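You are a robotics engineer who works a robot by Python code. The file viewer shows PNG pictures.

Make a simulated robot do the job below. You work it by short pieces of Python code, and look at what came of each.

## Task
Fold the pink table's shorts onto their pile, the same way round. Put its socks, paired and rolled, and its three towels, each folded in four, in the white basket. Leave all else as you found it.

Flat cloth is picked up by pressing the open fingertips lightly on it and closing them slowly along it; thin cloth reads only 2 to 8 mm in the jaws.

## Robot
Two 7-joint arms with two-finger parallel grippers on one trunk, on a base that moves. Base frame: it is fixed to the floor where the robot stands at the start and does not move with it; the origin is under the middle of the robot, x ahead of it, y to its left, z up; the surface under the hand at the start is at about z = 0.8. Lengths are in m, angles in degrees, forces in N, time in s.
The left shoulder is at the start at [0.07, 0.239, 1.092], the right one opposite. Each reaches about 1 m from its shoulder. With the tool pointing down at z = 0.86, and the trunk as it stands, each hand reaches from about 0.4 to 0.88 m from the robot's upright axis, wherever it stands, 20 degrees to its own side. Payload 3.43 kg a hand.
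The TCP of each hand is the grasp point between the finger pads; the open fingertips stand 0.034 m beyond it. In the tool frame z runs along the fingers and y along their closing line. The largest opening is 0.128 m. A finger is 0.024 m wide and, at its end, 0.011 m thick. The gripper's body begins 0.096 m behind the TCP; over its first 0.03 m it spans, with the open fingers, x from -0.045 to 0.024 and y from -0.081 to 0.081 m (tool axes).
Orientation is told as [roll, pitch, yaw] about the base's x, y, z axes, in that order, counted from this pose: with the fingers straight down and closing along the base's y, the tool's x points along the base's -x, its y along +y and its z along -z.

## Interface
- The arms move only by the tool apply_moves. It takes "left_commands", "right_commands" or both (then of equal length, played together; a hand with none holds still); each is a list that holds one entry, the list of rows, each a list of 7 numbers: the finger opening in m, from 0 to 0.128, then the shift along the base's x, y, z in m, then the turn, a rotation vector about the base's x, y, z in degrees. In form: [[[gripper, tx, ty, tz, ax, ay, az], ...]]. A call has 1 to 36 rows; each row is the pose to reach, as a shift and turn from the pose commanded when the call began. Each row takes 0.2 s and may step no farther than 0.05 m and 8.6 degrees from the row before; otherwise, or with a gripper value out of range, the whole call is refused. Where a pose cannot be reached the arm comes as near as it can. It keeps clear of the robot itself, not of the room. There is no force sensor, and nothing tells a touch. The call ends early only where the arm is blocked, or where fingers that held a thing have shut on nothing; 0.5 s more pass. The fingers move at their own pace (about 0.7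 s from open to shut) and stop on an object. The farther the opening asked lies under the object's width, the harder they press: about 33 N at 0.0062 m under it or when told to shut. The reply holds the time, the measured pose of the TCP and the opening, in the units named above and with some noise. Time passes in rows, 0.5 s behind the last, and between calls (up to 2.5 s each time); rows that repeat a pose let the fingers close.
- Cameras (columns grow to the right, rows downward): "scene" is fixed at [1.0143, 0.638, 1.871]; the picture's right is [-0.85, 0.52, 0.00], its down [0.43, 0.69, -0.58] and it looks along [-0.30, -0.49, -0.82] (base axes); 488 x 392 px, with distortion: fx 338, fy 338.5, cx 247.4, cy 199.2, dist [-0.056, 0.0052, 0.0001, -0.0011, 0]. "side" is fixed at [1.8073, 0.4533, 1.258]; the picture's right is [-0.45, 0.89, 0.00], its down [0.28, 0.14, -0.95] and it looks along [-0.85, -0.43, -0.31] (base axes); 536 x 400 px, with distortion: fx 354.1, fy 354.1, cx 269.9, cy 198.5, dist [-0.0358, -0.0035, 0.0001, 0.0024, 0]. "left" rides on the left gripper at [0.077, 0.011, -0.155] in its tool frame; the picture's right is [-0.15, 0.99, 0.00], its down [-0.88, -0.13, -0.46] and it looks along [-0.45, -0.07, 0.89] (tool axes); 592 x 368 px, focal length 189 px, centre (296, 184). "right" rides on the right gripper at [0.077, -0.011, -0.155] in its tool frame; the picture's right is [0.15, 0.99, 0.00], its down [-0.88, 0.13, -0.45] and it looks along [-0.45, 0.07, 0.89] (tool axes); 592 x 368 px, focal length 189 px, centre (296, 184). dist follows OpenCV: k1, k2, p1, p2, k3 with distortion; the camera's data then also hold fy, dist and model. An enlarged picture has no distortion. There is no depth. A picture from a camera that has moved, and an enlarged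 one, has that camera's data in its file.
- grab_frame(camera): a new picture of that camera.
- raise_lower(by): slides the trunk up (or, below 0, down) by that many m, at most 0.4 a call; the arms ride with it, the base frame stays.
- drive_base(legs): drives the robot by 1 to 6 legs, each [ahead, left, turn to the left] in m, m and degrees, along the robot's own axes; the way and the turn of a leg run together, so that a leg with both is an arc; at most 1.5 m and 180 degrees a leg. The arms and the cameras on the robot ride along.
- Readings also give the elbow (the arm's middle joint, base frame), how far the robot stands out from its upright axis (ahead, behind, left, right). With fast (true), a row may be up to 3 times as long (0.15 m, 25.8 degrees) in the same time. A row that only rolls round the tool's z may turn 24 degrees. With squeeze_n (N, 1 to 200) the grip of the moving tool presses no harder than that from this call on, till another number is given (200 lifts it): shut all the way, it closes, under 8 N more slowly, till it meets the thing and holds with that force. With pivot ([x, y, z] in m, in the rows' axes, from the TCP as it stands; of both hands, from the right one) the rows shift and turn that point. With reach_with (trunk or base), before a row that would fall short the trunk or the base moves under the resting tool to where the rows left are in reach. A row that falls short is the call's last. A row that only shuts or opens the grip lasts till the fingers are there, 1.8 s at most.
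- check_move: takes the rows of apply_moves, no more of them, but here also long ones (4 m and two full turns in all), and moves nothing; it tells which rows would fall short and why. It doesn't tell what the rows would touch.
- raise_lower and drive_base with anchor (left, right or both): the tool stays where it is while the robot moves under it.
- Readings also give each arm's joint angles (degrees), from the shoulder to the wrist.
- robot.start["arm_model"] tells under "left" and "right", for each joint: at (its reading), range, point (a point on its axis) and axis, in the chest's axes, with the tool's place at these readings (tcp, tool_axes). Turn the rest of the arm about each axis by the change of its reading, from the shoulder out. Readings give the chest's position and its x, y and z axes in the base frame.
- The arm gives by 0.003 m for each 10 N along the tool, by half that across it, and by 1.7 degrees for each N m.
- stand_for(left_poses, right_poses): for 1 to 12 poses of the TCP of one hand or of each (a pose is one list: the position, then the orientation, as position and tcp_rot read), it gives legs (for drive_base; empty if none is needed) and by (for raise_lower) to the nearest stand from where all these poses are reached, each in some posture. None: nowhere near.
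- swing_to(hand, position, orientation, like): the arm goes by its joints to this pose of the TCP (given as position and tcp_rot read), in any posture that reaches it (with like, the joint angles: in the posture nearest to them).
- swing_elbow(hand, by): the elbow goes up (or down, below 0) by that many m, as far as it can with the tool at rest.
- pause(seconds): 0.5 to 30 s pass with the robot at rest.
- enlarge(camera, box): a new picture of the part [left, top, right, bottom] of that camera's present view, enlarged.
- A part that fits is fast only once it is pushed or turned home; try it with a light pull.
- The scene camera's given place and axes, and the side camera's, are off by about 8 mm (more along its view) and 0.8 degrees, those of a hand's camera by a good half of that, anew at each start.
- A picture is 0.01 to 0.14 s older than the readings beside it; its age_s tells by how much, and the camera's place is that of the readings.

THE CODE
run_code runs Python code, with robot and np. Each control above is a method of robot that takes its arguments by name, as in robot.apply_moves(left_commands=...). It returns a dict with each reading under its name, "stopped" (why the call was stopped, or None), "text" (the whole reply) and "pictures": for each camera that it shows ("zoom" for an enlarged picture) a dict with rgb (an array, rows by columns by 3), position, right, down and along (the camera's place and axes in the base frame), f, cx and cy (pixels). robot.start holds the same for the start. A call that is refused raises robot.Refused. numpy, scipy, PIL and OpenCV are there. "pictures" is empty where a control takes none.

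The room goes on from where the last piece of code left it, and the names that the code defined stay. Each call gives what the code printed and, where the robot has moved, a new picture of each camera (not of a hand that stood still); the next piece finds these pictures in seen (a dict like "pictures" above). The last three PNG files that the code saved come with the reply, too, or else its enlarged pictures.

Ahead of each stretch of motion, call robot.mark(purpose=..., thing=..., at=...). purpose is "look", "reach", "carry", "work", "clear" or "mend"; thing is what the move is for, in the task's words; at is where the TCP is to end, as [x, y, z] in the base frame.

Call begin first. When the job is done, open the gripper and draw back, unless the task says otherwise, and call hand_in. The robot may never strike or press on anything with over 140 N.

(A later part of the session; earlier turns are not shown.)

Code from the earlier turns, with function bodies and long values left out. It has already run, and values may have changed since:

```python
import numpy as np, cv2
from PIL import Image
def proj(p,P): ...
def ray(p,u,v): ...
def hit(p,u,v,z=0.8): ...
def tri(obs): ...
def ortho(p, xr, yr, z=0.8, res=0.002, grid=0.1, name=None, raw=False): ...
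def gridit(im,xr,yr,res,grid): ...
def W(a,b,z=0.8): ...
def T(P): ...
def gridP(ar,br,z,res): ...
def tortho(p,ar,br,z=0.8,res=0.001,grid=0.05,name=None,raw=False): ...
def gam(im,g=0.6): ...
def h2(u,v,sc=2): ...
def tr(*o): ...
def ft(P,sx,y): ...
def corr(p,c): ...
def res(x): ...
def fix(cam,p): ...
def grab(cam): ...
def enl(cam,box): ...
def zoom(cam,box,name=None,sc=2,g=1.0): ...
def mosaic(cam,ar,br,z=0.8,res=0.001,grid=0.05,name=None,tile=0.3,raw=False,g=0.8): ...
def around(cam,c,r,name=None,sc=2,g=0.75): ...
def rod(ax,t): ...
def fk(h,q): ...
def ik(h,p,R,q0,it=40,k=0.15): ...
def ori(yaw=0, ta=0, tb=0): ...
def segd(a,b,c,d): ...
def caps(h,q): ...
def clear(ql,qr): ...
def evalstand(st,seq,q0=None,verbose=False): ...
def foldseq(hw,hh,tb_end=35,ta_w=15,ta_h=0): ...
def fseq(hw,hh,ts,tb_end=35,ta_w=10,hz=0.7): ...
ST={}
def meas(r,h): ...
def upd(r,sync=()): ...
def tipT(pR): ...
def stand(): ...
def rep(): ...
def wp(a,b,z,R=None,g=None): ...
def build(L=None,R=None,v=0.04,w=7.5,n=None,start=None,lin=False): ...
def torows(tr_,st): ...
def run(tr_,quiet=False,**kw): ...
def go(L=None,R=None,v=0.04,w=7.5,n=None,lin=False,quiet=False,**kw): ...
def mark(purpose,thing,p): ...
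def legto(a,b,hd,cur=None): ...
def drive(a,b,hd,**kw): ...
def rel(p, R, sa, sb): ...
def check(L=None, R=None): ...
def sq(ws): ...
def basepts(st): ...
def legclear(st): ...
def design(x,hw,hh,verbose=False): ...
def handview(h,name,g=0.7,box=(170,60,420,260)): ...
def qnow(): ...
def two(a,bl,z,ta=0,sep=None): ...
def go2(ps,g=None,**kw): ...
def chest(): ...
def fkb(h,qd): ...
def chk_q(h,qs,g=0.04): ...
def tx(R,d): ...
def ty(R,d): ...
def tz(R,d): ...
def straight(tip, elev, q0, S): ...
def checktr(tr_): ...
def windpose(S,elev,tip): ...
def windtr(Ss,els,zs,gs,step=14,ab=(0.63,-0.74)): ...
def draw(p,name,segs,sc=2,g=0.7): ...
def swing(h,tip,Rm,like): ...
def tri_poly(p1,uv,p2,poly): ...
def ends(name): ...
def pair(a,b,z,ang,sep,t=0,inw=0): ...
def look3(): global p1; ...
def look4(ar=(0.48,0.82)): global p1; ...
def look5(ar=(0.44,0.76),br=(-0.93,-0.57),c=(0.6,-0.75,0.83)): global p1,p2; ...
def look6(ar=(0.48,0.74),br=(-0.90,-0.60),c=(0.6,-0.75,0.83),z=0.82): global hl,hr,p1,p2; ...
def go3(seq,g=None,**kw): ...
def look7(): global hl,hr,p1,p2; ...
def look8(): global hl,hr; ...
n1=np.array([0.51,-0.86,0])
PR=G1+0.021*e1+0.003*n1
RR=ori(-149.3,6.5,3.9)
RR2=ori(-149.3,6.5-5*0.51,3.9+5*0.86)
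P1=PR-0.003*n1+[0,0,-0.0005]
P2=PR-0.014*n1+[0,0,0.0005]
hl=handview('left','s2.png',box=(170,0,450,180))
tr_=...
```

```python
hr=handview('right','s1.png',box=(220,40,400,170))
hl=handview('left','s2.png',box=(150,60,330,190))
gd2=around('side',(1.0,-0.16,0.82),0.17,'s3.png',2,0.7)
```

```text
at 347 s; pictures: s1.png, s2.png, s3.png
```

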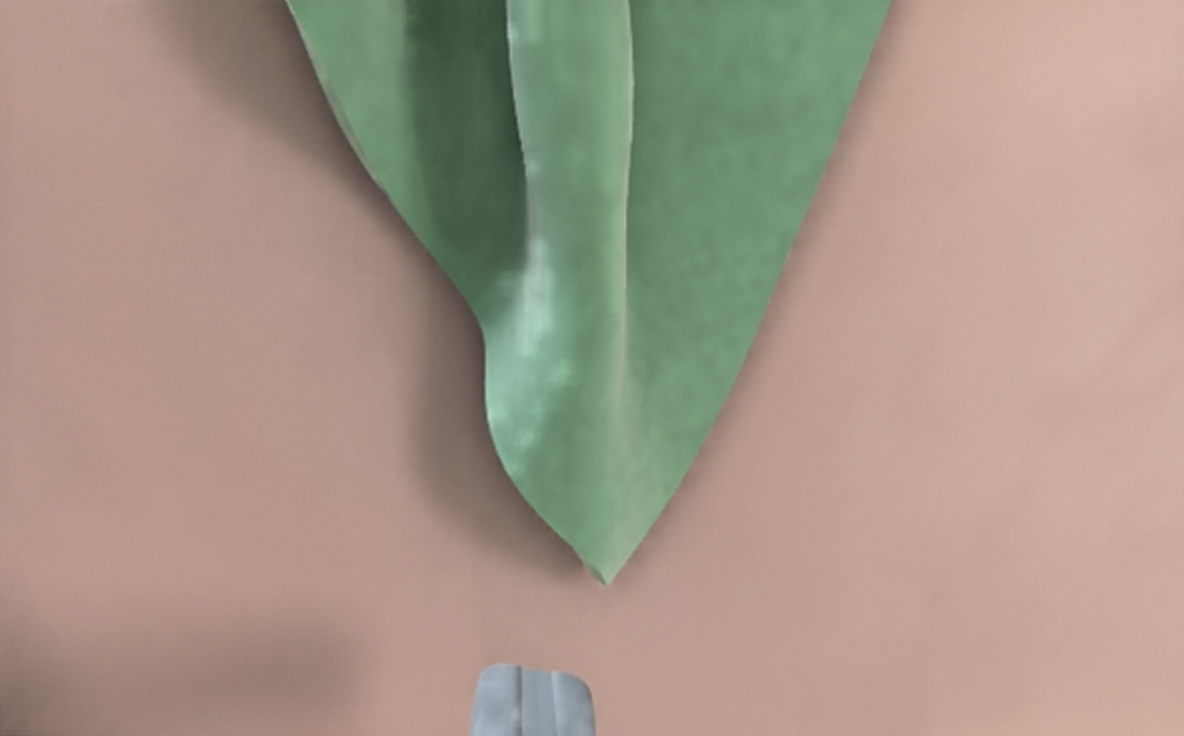

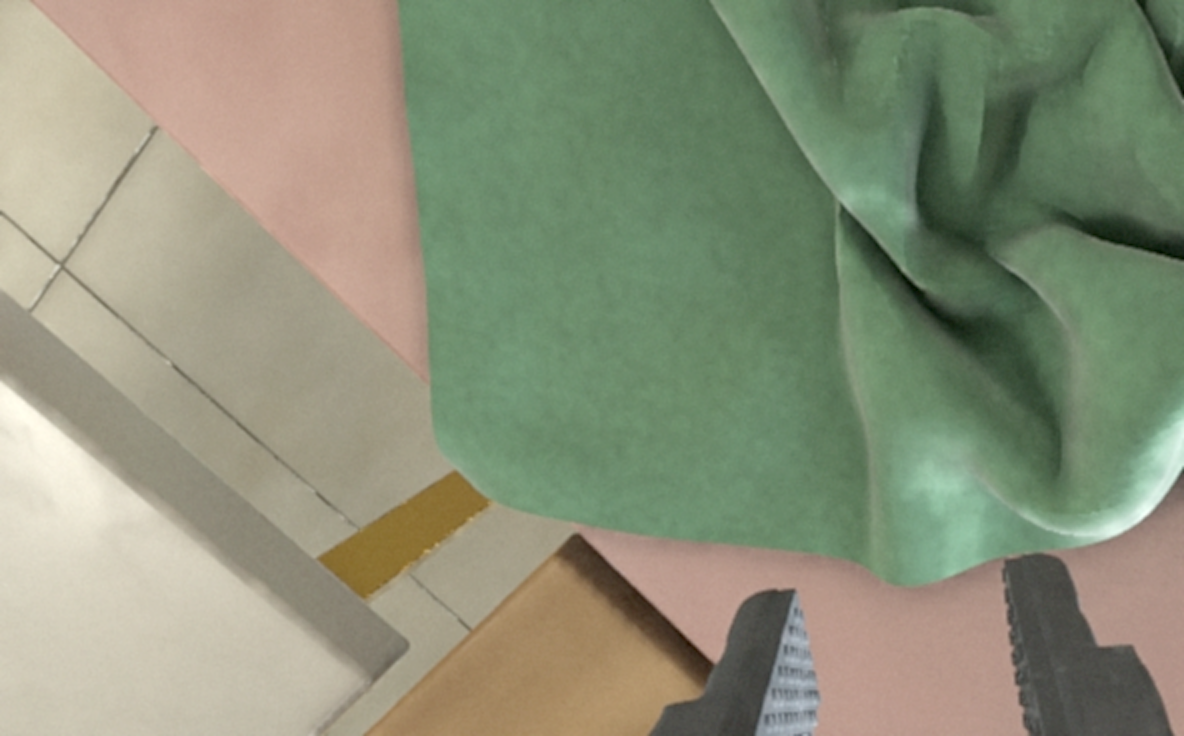

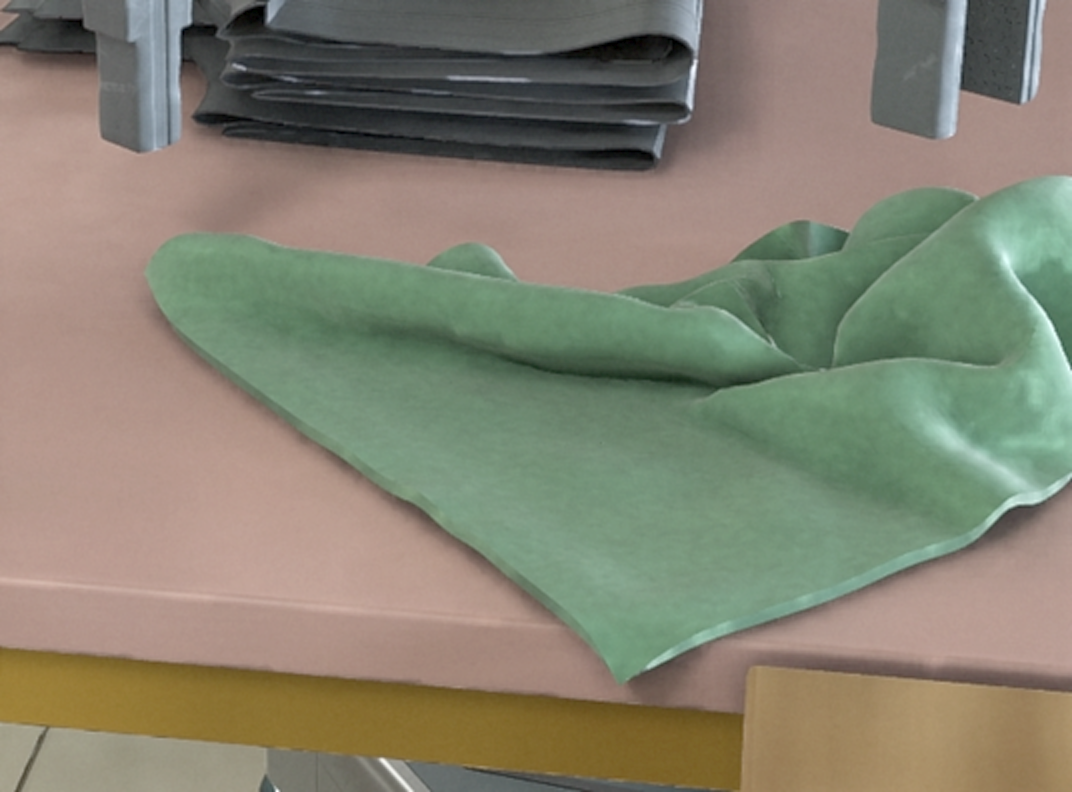

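```python
zl=zoom('left',(170,0,430,180)); zr=zoom('right',(190,0,430,170))
ar=(0.84,1.16); br=(-0.33,0.05)
Image.fromarray(gam(np.hstack([tortho(zl,ar,br,0.804,0.0006),tortho(zr,ar,br,0.804,0.0006)]),0.7)).save('s1.png')
print('G1',tr((hr,*h2(607,584)),(gd2,*h2(147,272))),T(hit(hr,*h2(607,584),0.804)))
poly=[(147,272),(160,245),(185,234),(240,235),(290,248)]
for uv in [(560,530),(515,475),(487,400)]: print(tri_poly(hr,uv,gd2,poly))
for uv in [(650,525),(700,450),(760,325)]: print(np.round(T(hit(hr,*h2(*uv),0.804)),4))
print('G2',tr((hl,*h2(455,470)),(gd2,*h2(624,683))))
```

```text
G1 (array([ 0.9035, -0.3118,  0.8097]), array([1.6, 1. ])) [ 0.90344912 -0.31409558  0.804     ]
(array([ 0.9006, -0.2941,  0.8244]), 0.1)
(array([ 0.8976, -0.2804,  0.8239]), 0.1)
(array([ 0.8994, -0.2655,  0.8223]), 0.7)
[ 0.9176 -0.3069  0.804 ]
[ 0.9338 -0.2976  0.804 ]
[ 0.9546 -0.2812  0.804 ]
G2 (array([ 1.1218, -0.1239,  0.7941]), array([1.2, 1.2]))
at 347 s; pictures: s1.png
```

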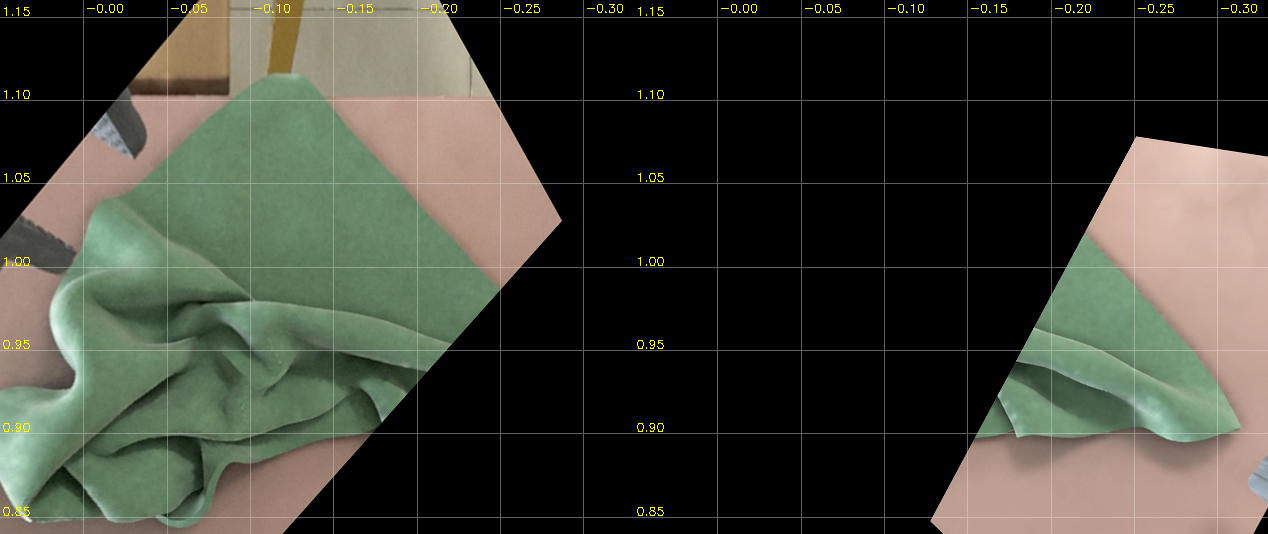

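```python
G1=np.array([0.9035,-0.312,0.0]); e1=np.array([0.89,0.456,0]); n1=np.array([0.456,-0.89,0])
PR=G1+0.021*e1-0.006*n1; PR[2]=0.8022
yR=np.degrees(np.arctan2(e1[1],e1[0]))-180
def lean(yaw,v,deg): return ori(yaw,deg*v[0],deg*v[1])
RR=lean(yR,-n1,5)
G2=np.array([1.128,-0.120,0]); e2=np.array([-0.733,-0.68,0]); n2=np.array([0.68,-0.733,0])
PL=G2+0.018*e2-0.0125*n2; PL[2]=0.8088
RL=ori(43,15.3,-4.7)
print(PL,PR,evalstand((*stand(),1.09),sq([dict(left=(PL,RL),right=(PR,RR))]),qnow(),verbose=True))
mark('mend','green towel',PR)
tr_=build(L=[wp(1.06,-0.09,0.88,ori(48,10,-3),0.036),wp(PL[0]-0.003,PL[1]+0.001,0.835,RL),wp(*PL)],R=[wp(0.905,-0.305,0.858,ori(-142,-1,2),0.037),wp(PR[0],PR[1],0.832,RR),wp(*PR)],v=[0.03,0.025,0.013],n=[3,2,None])
c=checktr(tr_); print(c)
if c.startswith('every'):
    run(tr_)
    hl=handview('left','s1.png',box=(220,110,380,210)); hr=handview('right','s2.png',box=(220,105,380,205))
    q=around('side',(1.01,-0.2,0.82),0.13,'s3.png',2,0.7)
```

```text
[0.001 0.   ] 0.123 [[91, -1, -111, 18, -73, 69, -110], [91, 15, -97, 59, -81, 85, 8]]
[ 1.106306  -0.1230775  0.8088   ] [ 0.919454 -0.297084  0.8022  ] (np.float64(0.001), np.float64(0.123), 16)
every row is in reach
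left tip [ 1.1068 -0.1243  0.8114] cmd [ 1.1063 -0.1231  0.8088] w 0.037 dir [ 0.26 -0.09 -0.96] q [94, 4, -113, 31, -73, 66, -102]
right tip [ 0.919  -0.2974  0.8028] cmd [ 0.9195 -0.2971  0.8022] w 0.0371 dir [-0.04  0.08 -1.  ] q [92, 16, -96, 62, -81, 85, 10]
t 349.5 stand [ 0.203 -0.101 -8.6  ] chest z 1.0909 stopped None
at 350 s; pictures: scene, right, left, side, s1.png, s2.png, s3.png
```

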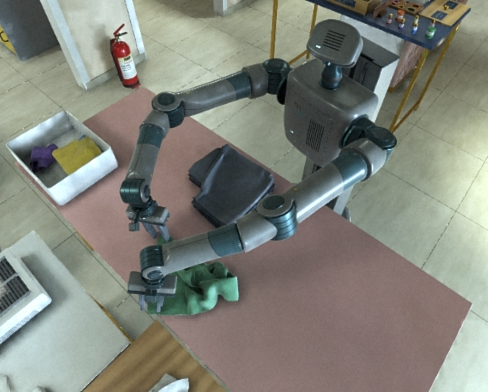

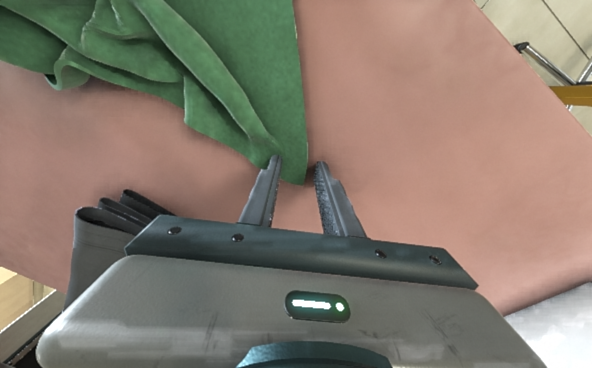

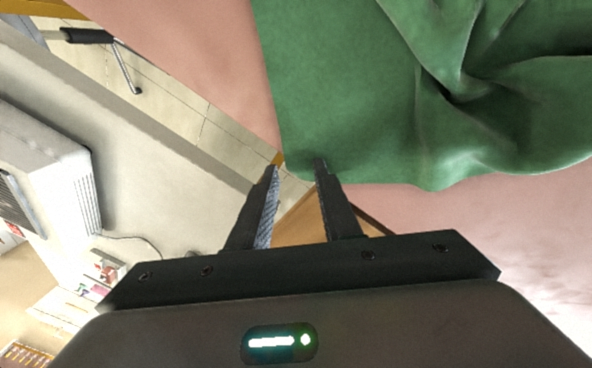

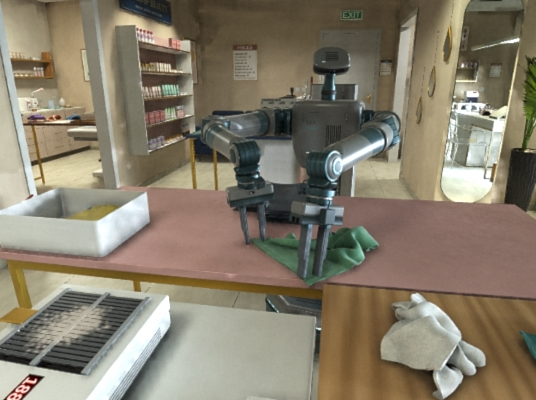

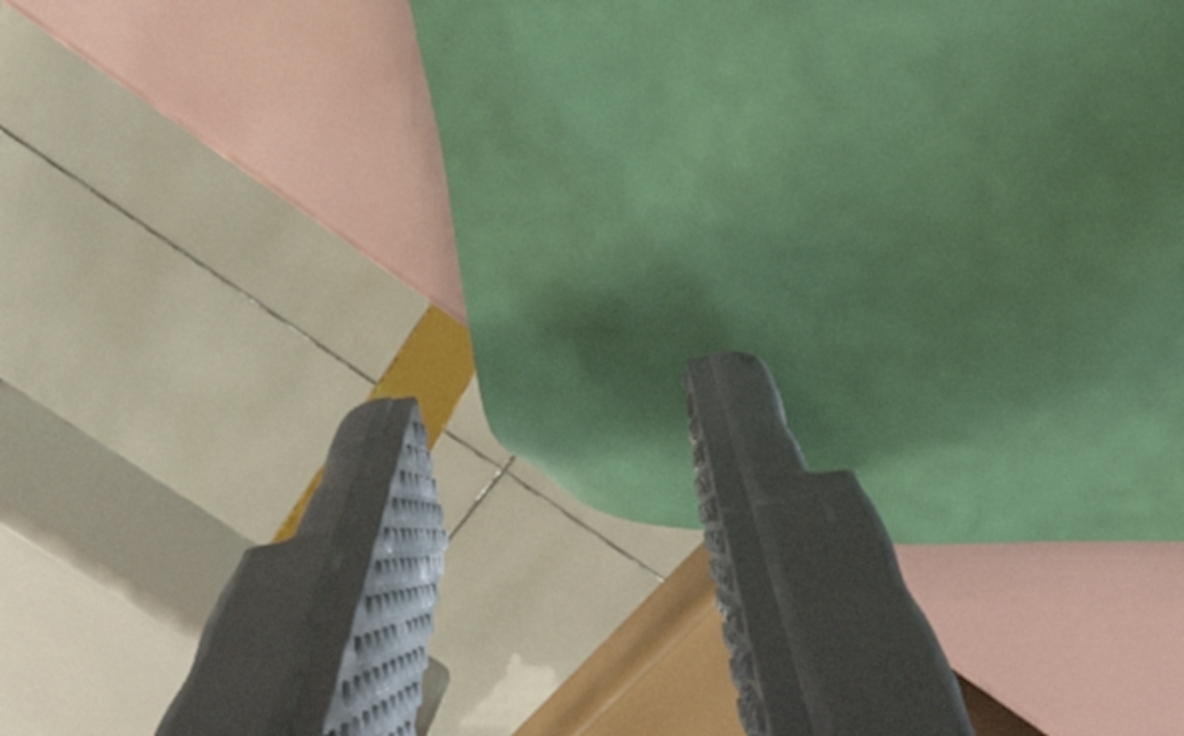

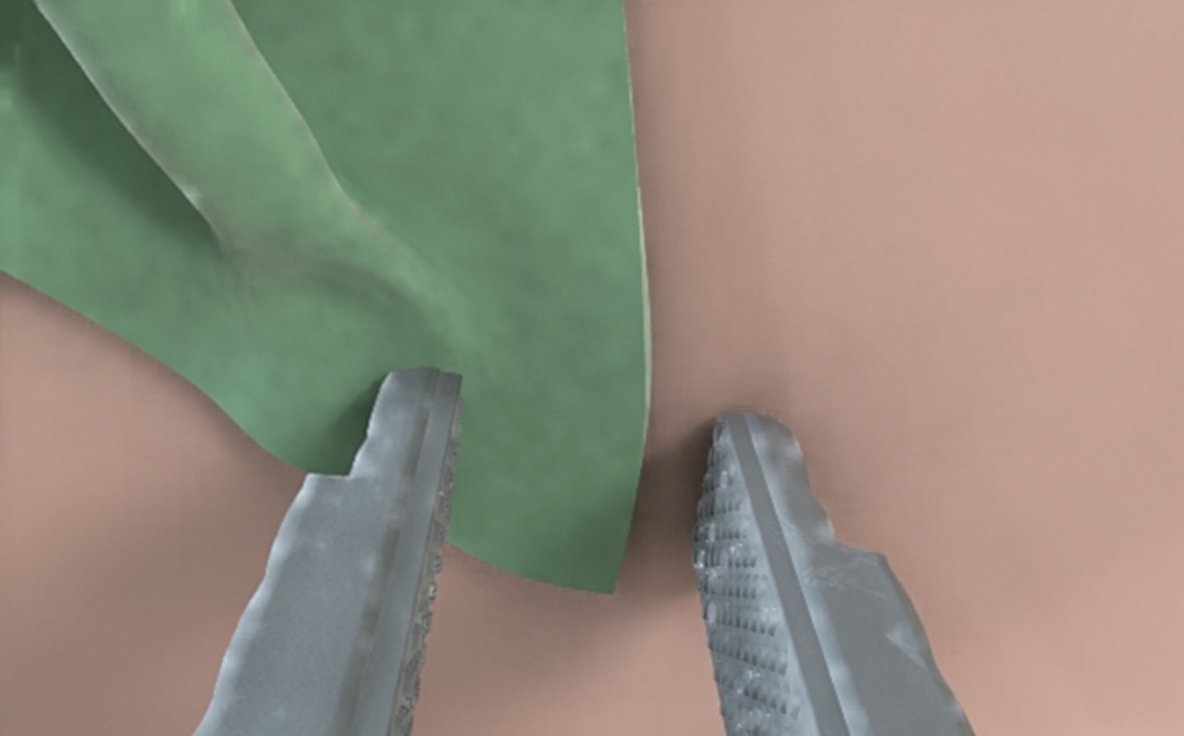

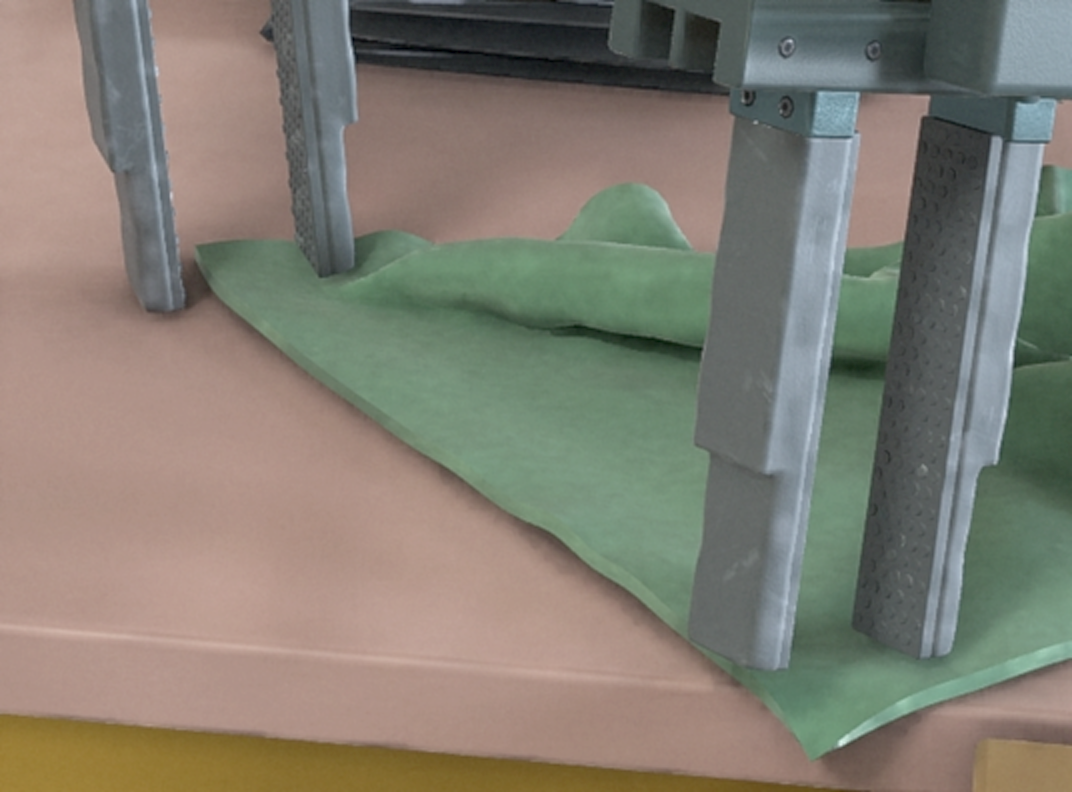

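```python
PR2=PR-0.013*n1+[0,0,-0.0005]; RR0=lean(yR,-n1,2)
PLm=np.array([1.066,-0.113,0.8056]); PLe=np.array([1.022,-0.102,0.8015]); RLe=lean(43,-n2,2)
mark('work','green towel',PLe)
tr_=build(L=[wp(*PLm,ori(43,7,-1.6)),wp(*(PLm+(PLe-PLm)*0.2),ori(43,5.4,-1.0)),wp(*PLe,RLe)],R=[wp(*PR2,RR0,0.0),wp(*PR2,RR0,0.0),wp(PR2[0]-0.04,PR2[1]-0.012,0.825,ori(-142,0,0))],n=[5,1,4],lin=True)
c=checktr(tr_); print(c)
if c.startswith('every'):
    run(tr_)
    hl=handview('left','s1.png',box=(200,90,400,215)); hr=handview('right','s2.png',box=(220,105,380,205))
    q=around('side',(0.96,-0.19,0.82),0.14,'s3.png',2,0.7)
```

```text
every row is in reach
left tip [ 1.0232 -0.1034  0.8031] cmd [ 1.022  -0.102   0.8015] w 0.037 dir [-0.02  0.02 -1.  ] q [95, 5, -113, 35, -69, 83, -100]
right tip [ 0.8736 -0.2971  0.8242] cmd [ 0.8735 -0.2975  0.825 ] w 0.003 dir [-0.  0. -1.] q [95, 20, -98, 79, -84, 85, 11]
t 352.0 stand [ 0.203 -0.101 -8.5  ] chest z 1.0909 stopped None
at 352 s; pictures: scene, right, left, side, s1.png, s2.png, s3.png
```

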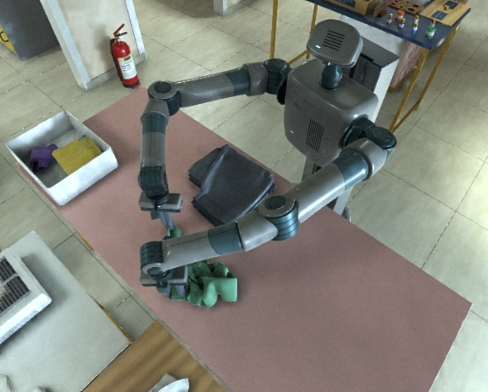

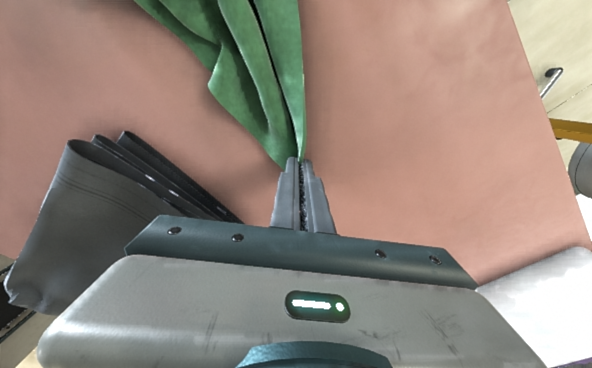

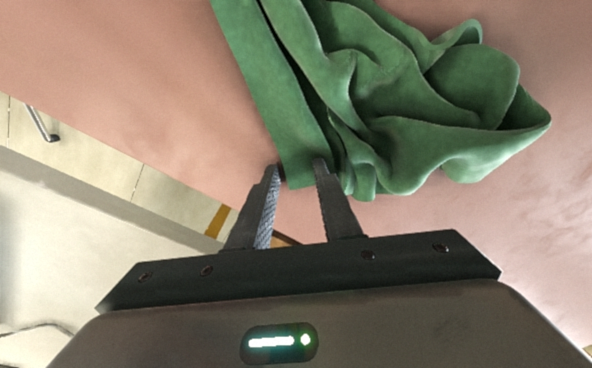

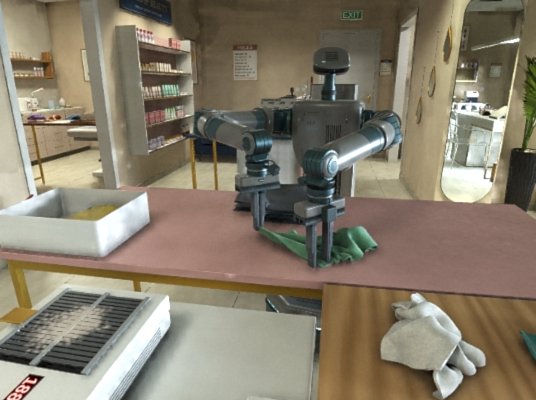

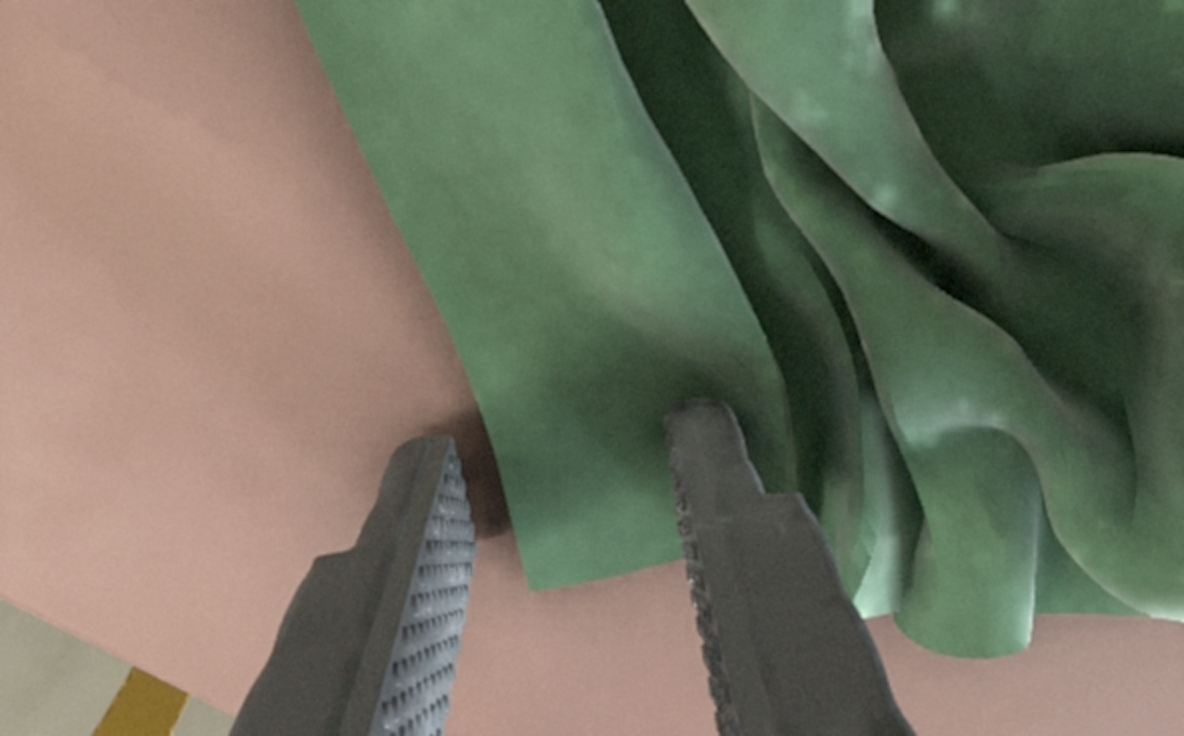

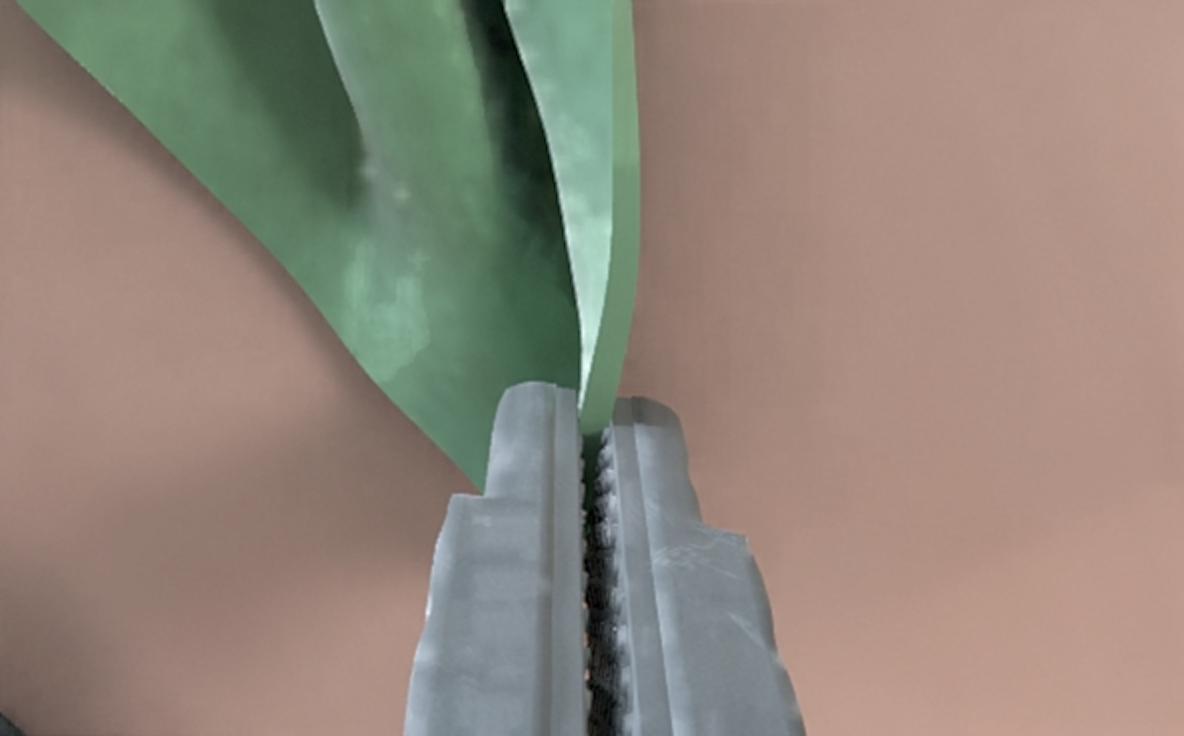

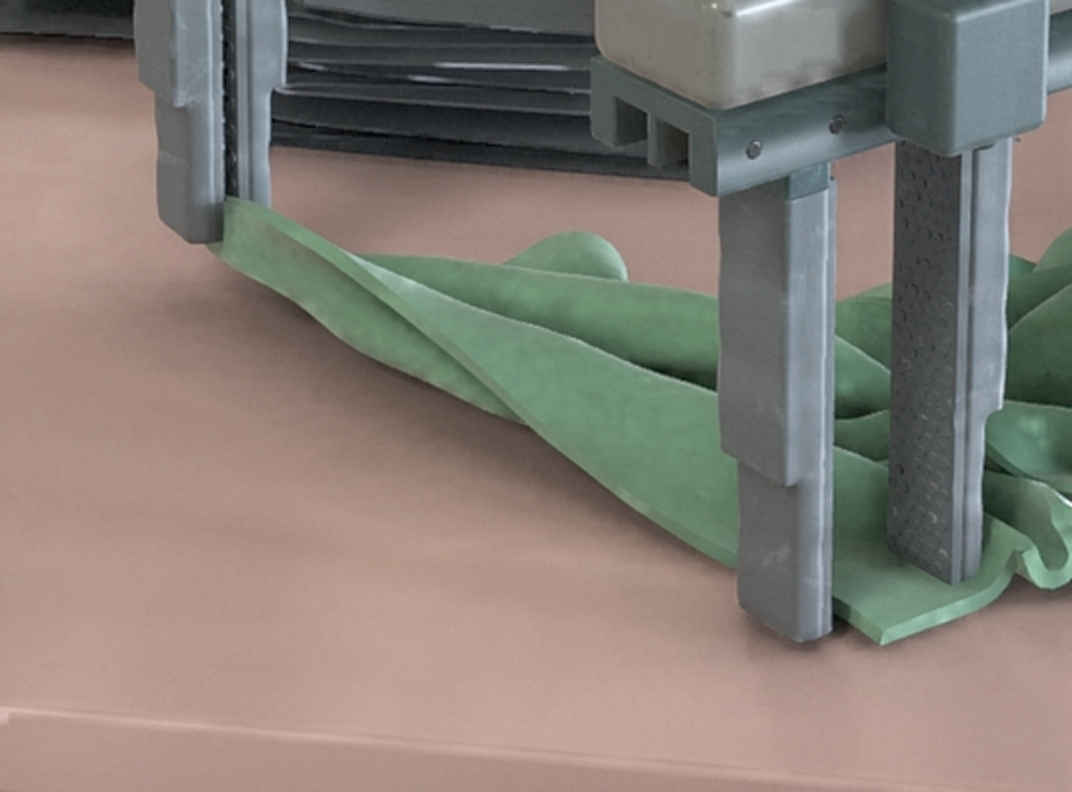

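```python
PL2=PLe-0.013*n2+[0,0,-0.0003]
mark('work','green towel',PL2)
go(L=[wp(*(PLe-0.003*n2),lean(45,-n2,5),0.029),wp(*PL2,lean(47,-n2,3),0.0),wp(*PL2,None,0.0)],n=[1,4,1],lin=True)
x=pair(0.935,-0.195,0.90,-32,0.248,3,2)
mark('carry','green towel',x['left'][0])
go3([x],v=0.025)
hl=handview('left','s1.png',box=(200,90,400,215)); hr=handview('right','s2.png',box=(200,90,400,215))
q=around('side',(0.94,-0.19,0.86),0.17,'s3.png',2,0.7)
```

```text
left tip [ 1.0137 -0.0939  0.8034] cmd [ 1.0132 -0.0925  0.8012] w 0.0059 dir [-0.03  0.04 -1.  ] q [96, 7, -114, 40, -69, 83, -94]
right tip [ 0.8733 -0.2971  0.8244] cmd [ 0.8735 -0.2975  0.825 ] w 0.003 dir [-0.  0. -1.] q [95, 20, -98, 79, -84, 85, 11]
t 353.5 stand [ 0.203 -0.101 -8.6  ] chest z 1.0909 stopped None
left tip [ 1.0006 -0.0901  0.8997] cmd [ 1.0007 -0.0898  0.9   ] w 0.0059 dir [ 0.02 -0.06 -1.  ] q [106, 15, -113, 55, -65, 80, -77]
right tip [ 0.8697 -0.2995  0.8995] cmd [ 0.8693 -0.3002  0.9   ] w 0.003 dir [ 0.06  0.   -1.  ] q [100, 22, -94, 84, -84, 88, -6]
t 355.1 stand [ 0.203 -0.101 -8.6  ] chest z 1.0908 stopped None
at 355 s; pictures: scene, right, left, side, s1.png, s2.png, s3.png
```

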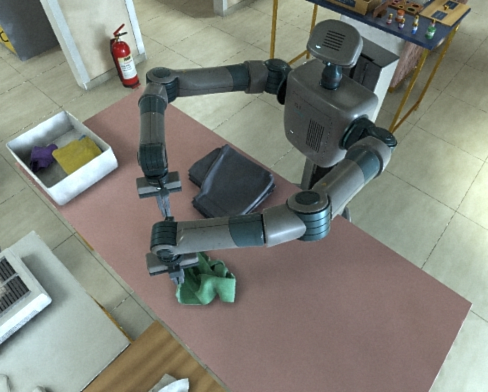

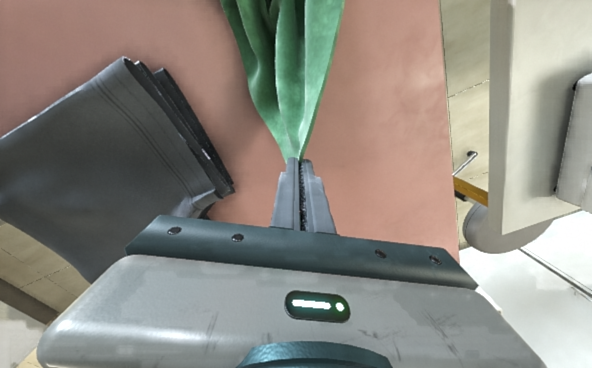

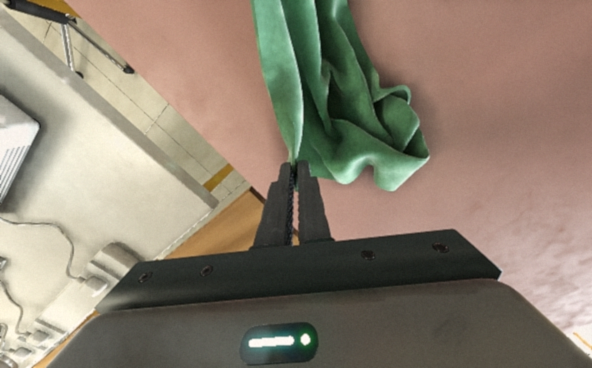

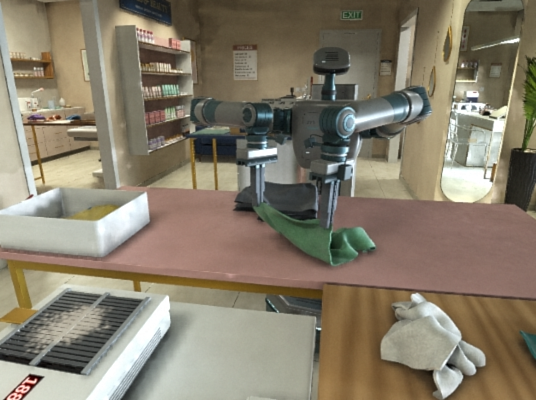

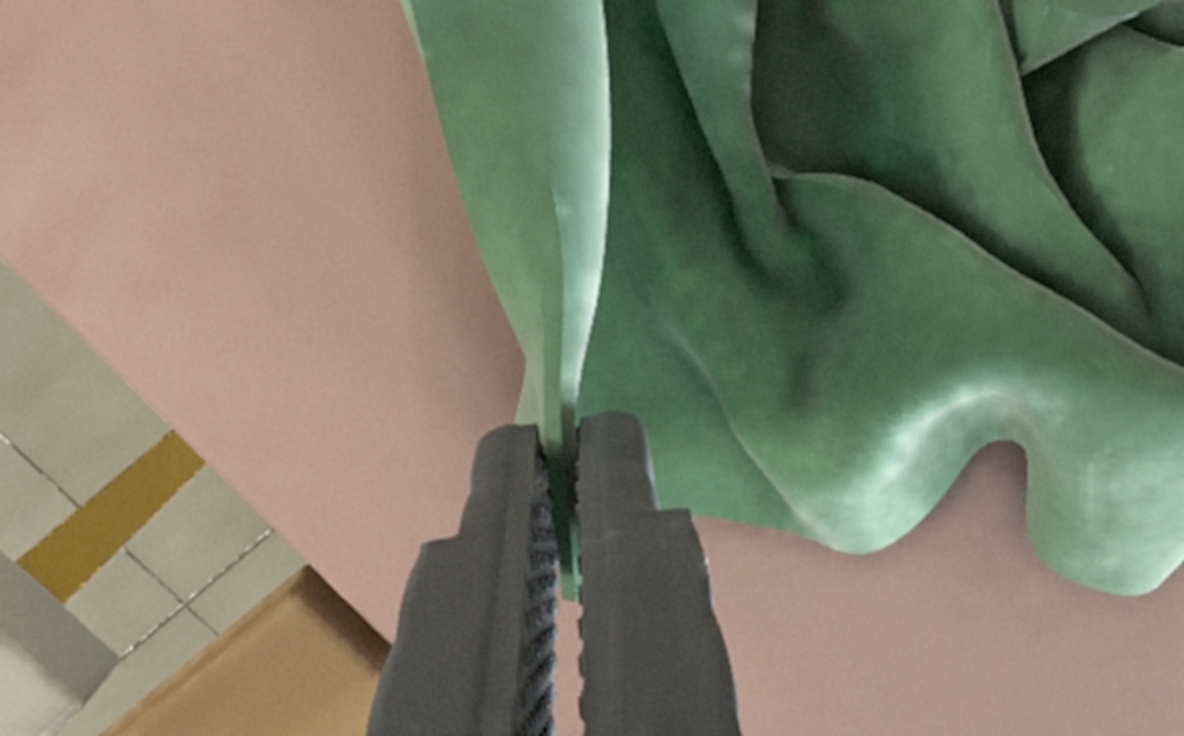

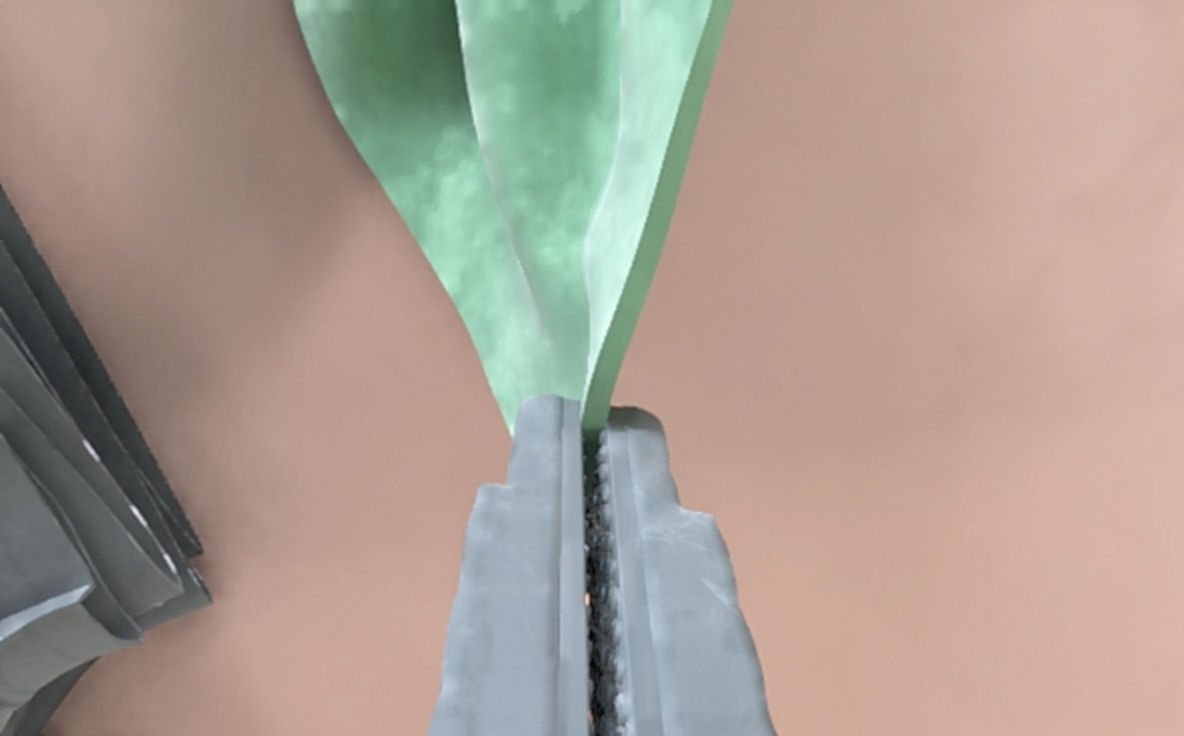

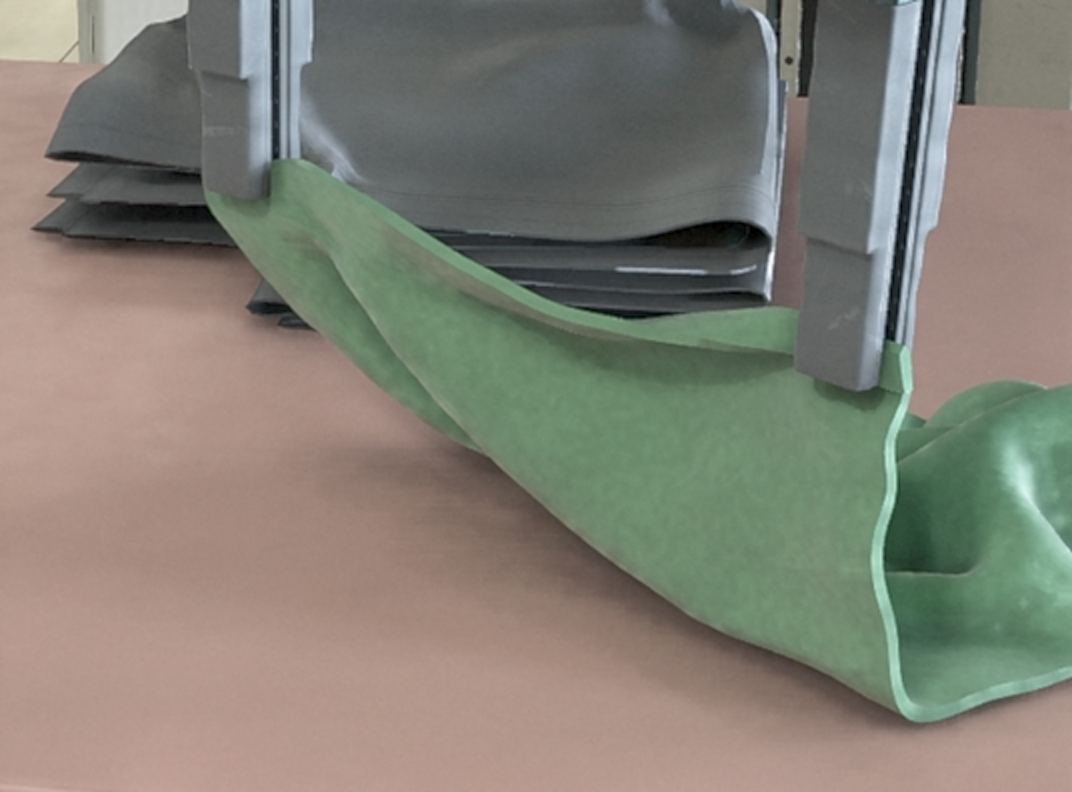

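```python
seq=[pair(0.925,-0.165,1.03,-24,0.25,8,3),pair(0.91,-0.16,1.16,-15,0.253,16,3),pair(0.89,-0.19,1.29,-8.6,0.256,24,3)]
mark('carry','green towel',seq[-1]['left'][0])
go3(seq,v=0.035)
p1=around('side',(0.89,-0.19,1.08),0.36,'s1.png',2,0.8)
p2=around('scene',(0.89,-0.19,1.10),0.35,'s2.png',2,0.8)
hl=zoom('left',(170,0,430,180)); hr=zoom('right',(170,0,430,180))
Image.fromarray(cv2.resize(gam(np.vstack([hl['rgb'],hr['rgb']]),0.8),None,fx=1.3,fy=1.3,interpolation=cv2.INTER_CUBIC)).save('s3.png')
```

```text
left tip [ 0.9086 -0.064   1.2901] cmd [ 0.9091 -0.0634  1.29  ] w 0.0058 dir [ 0.4  -0.11 -0.91] q [141, 21, -109, 66, -62, 90, -47]
right tip [ 0.8709 -0.3157  1.2902] cmd [ 0.8709 -0.3166  1.29  ] w 0.003 dir [ 0.41 -0.01 -0.91] q [128, 18, -83, 64, -80, 104, -41]
t 359.2 stand [ 0.203 -0.101 -8.6  ] chest z 1.0905 stopped None
at 361 s; pictures: scene, right, left, side, s1.png, s2.png, s3.png
```

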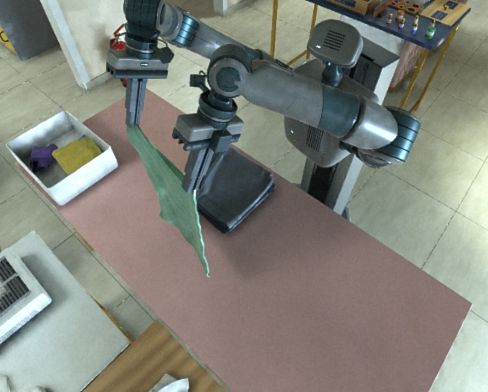

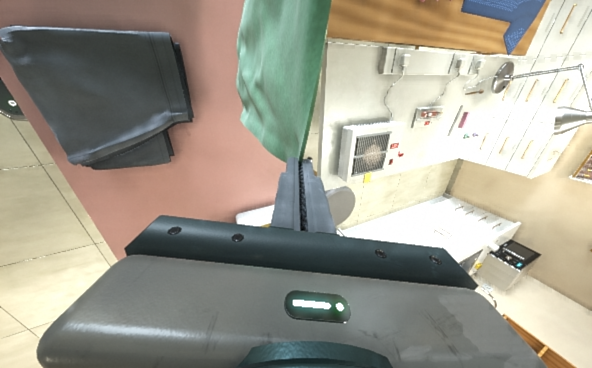

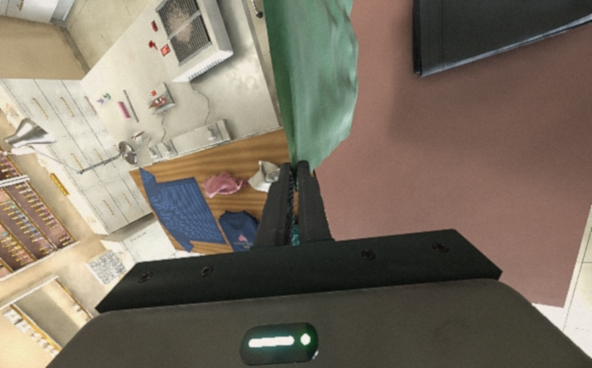

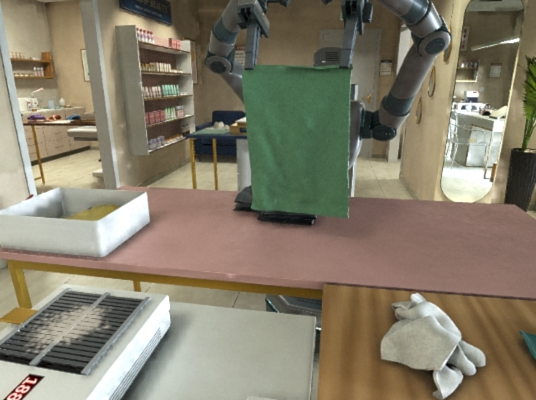

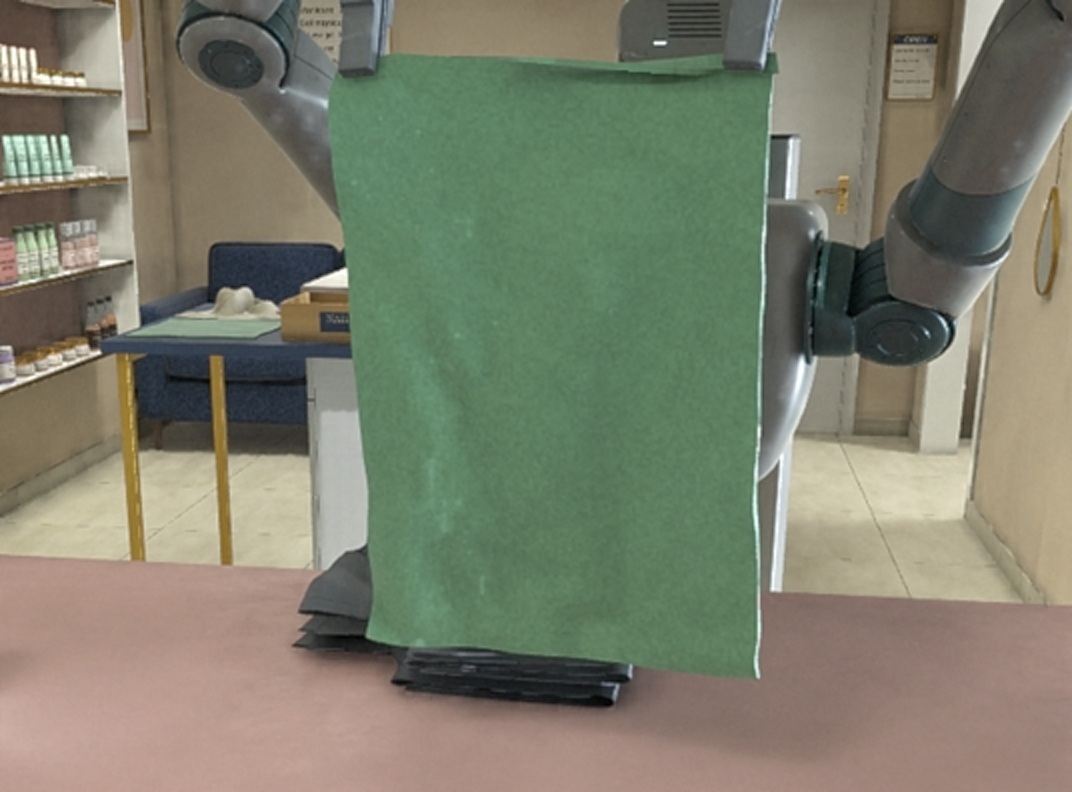

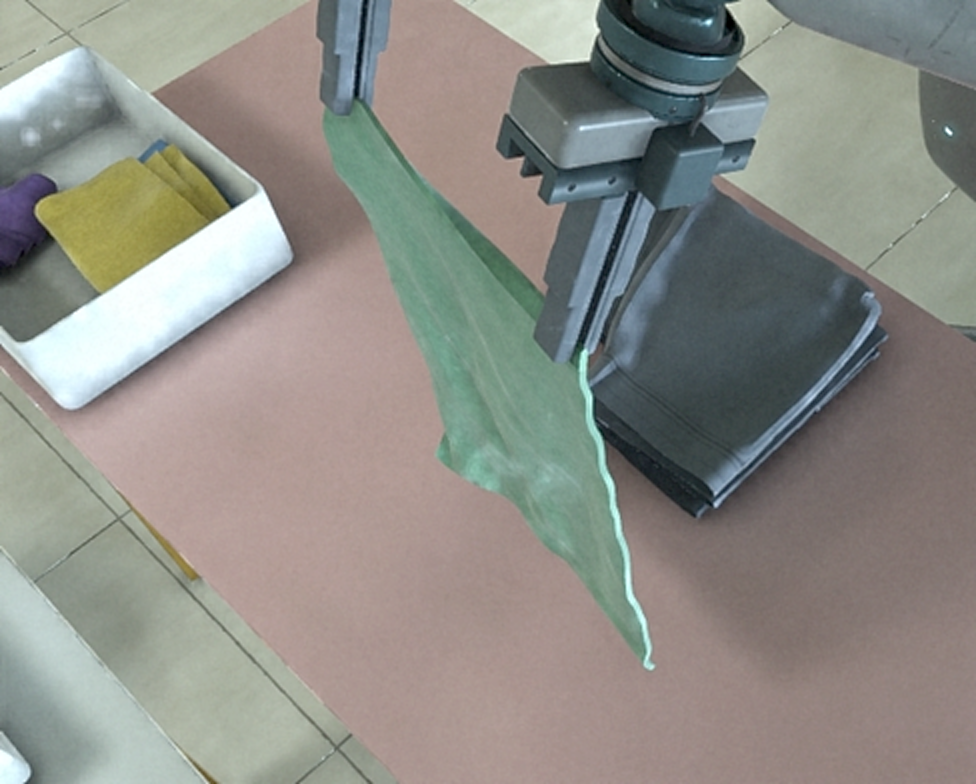

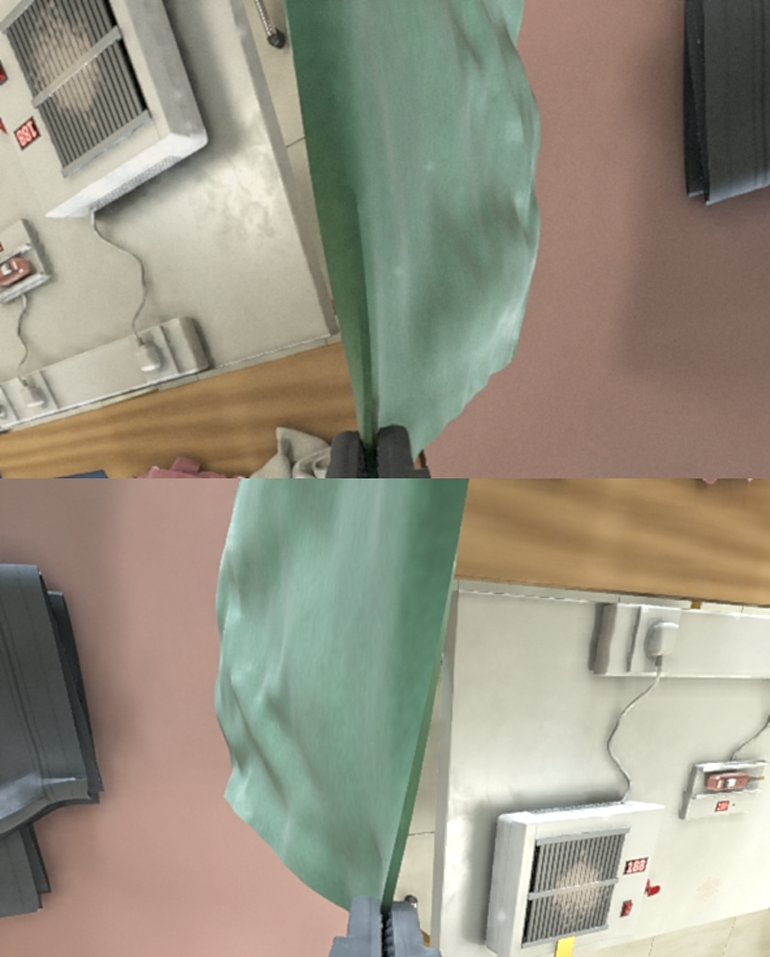

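```python
A=tr((p1,*h2(758,679)),(p2,*h2(650,668)))[0]; Bc=tr((p1,*h2(366,637)),(p2,*h2(437,457)))[0]
print(A,Bc,np.linalg.norm(A-Bc))
print(tr((p1,*h2(777,56)),(p2,*h2(586,350))),tr((p1,*h2(331,85)),(p2,*h2(324,118))))
SY=0.256
st=(-0.11,-0.66,0)
seq=[pair(0.52,-0.72,1.245,0,SY,22,3),pair(0.495,-0.72,1.215,0,SY,20,2),pair(0.525,-0.72,1.188,0,SY,18,0),pair(0.57,-0.72,1.155,0,SY,16,0),pair(0.64,-0.72,1.10,0,SY,12,0),pair(0.725,-0.72,1.03,0,SY,12,0)]
print(rel((0.89,-0.19,1.29),np.eye(3),stand(),st)[0],evalstand((*st,1.09),sq(seq),qnow()))
```

```text
[ 0.9163 -0.0303  0.8943] [ 0.9047 -0.3102  0.904 ] 0.2803081518614826
(array([ 0.9054, -0.0453,  1.2988]), array([0.2, 0.2])) (array([ 0.8817, -0.3298,  1.2821]), array([3. , 3.1]))
[ 0.58270058 -0.644887    1.29      ] (np.float64(0.0), np.float64(0.146), 14)
at 361 s; pictures: none, as the robot has not moved
```

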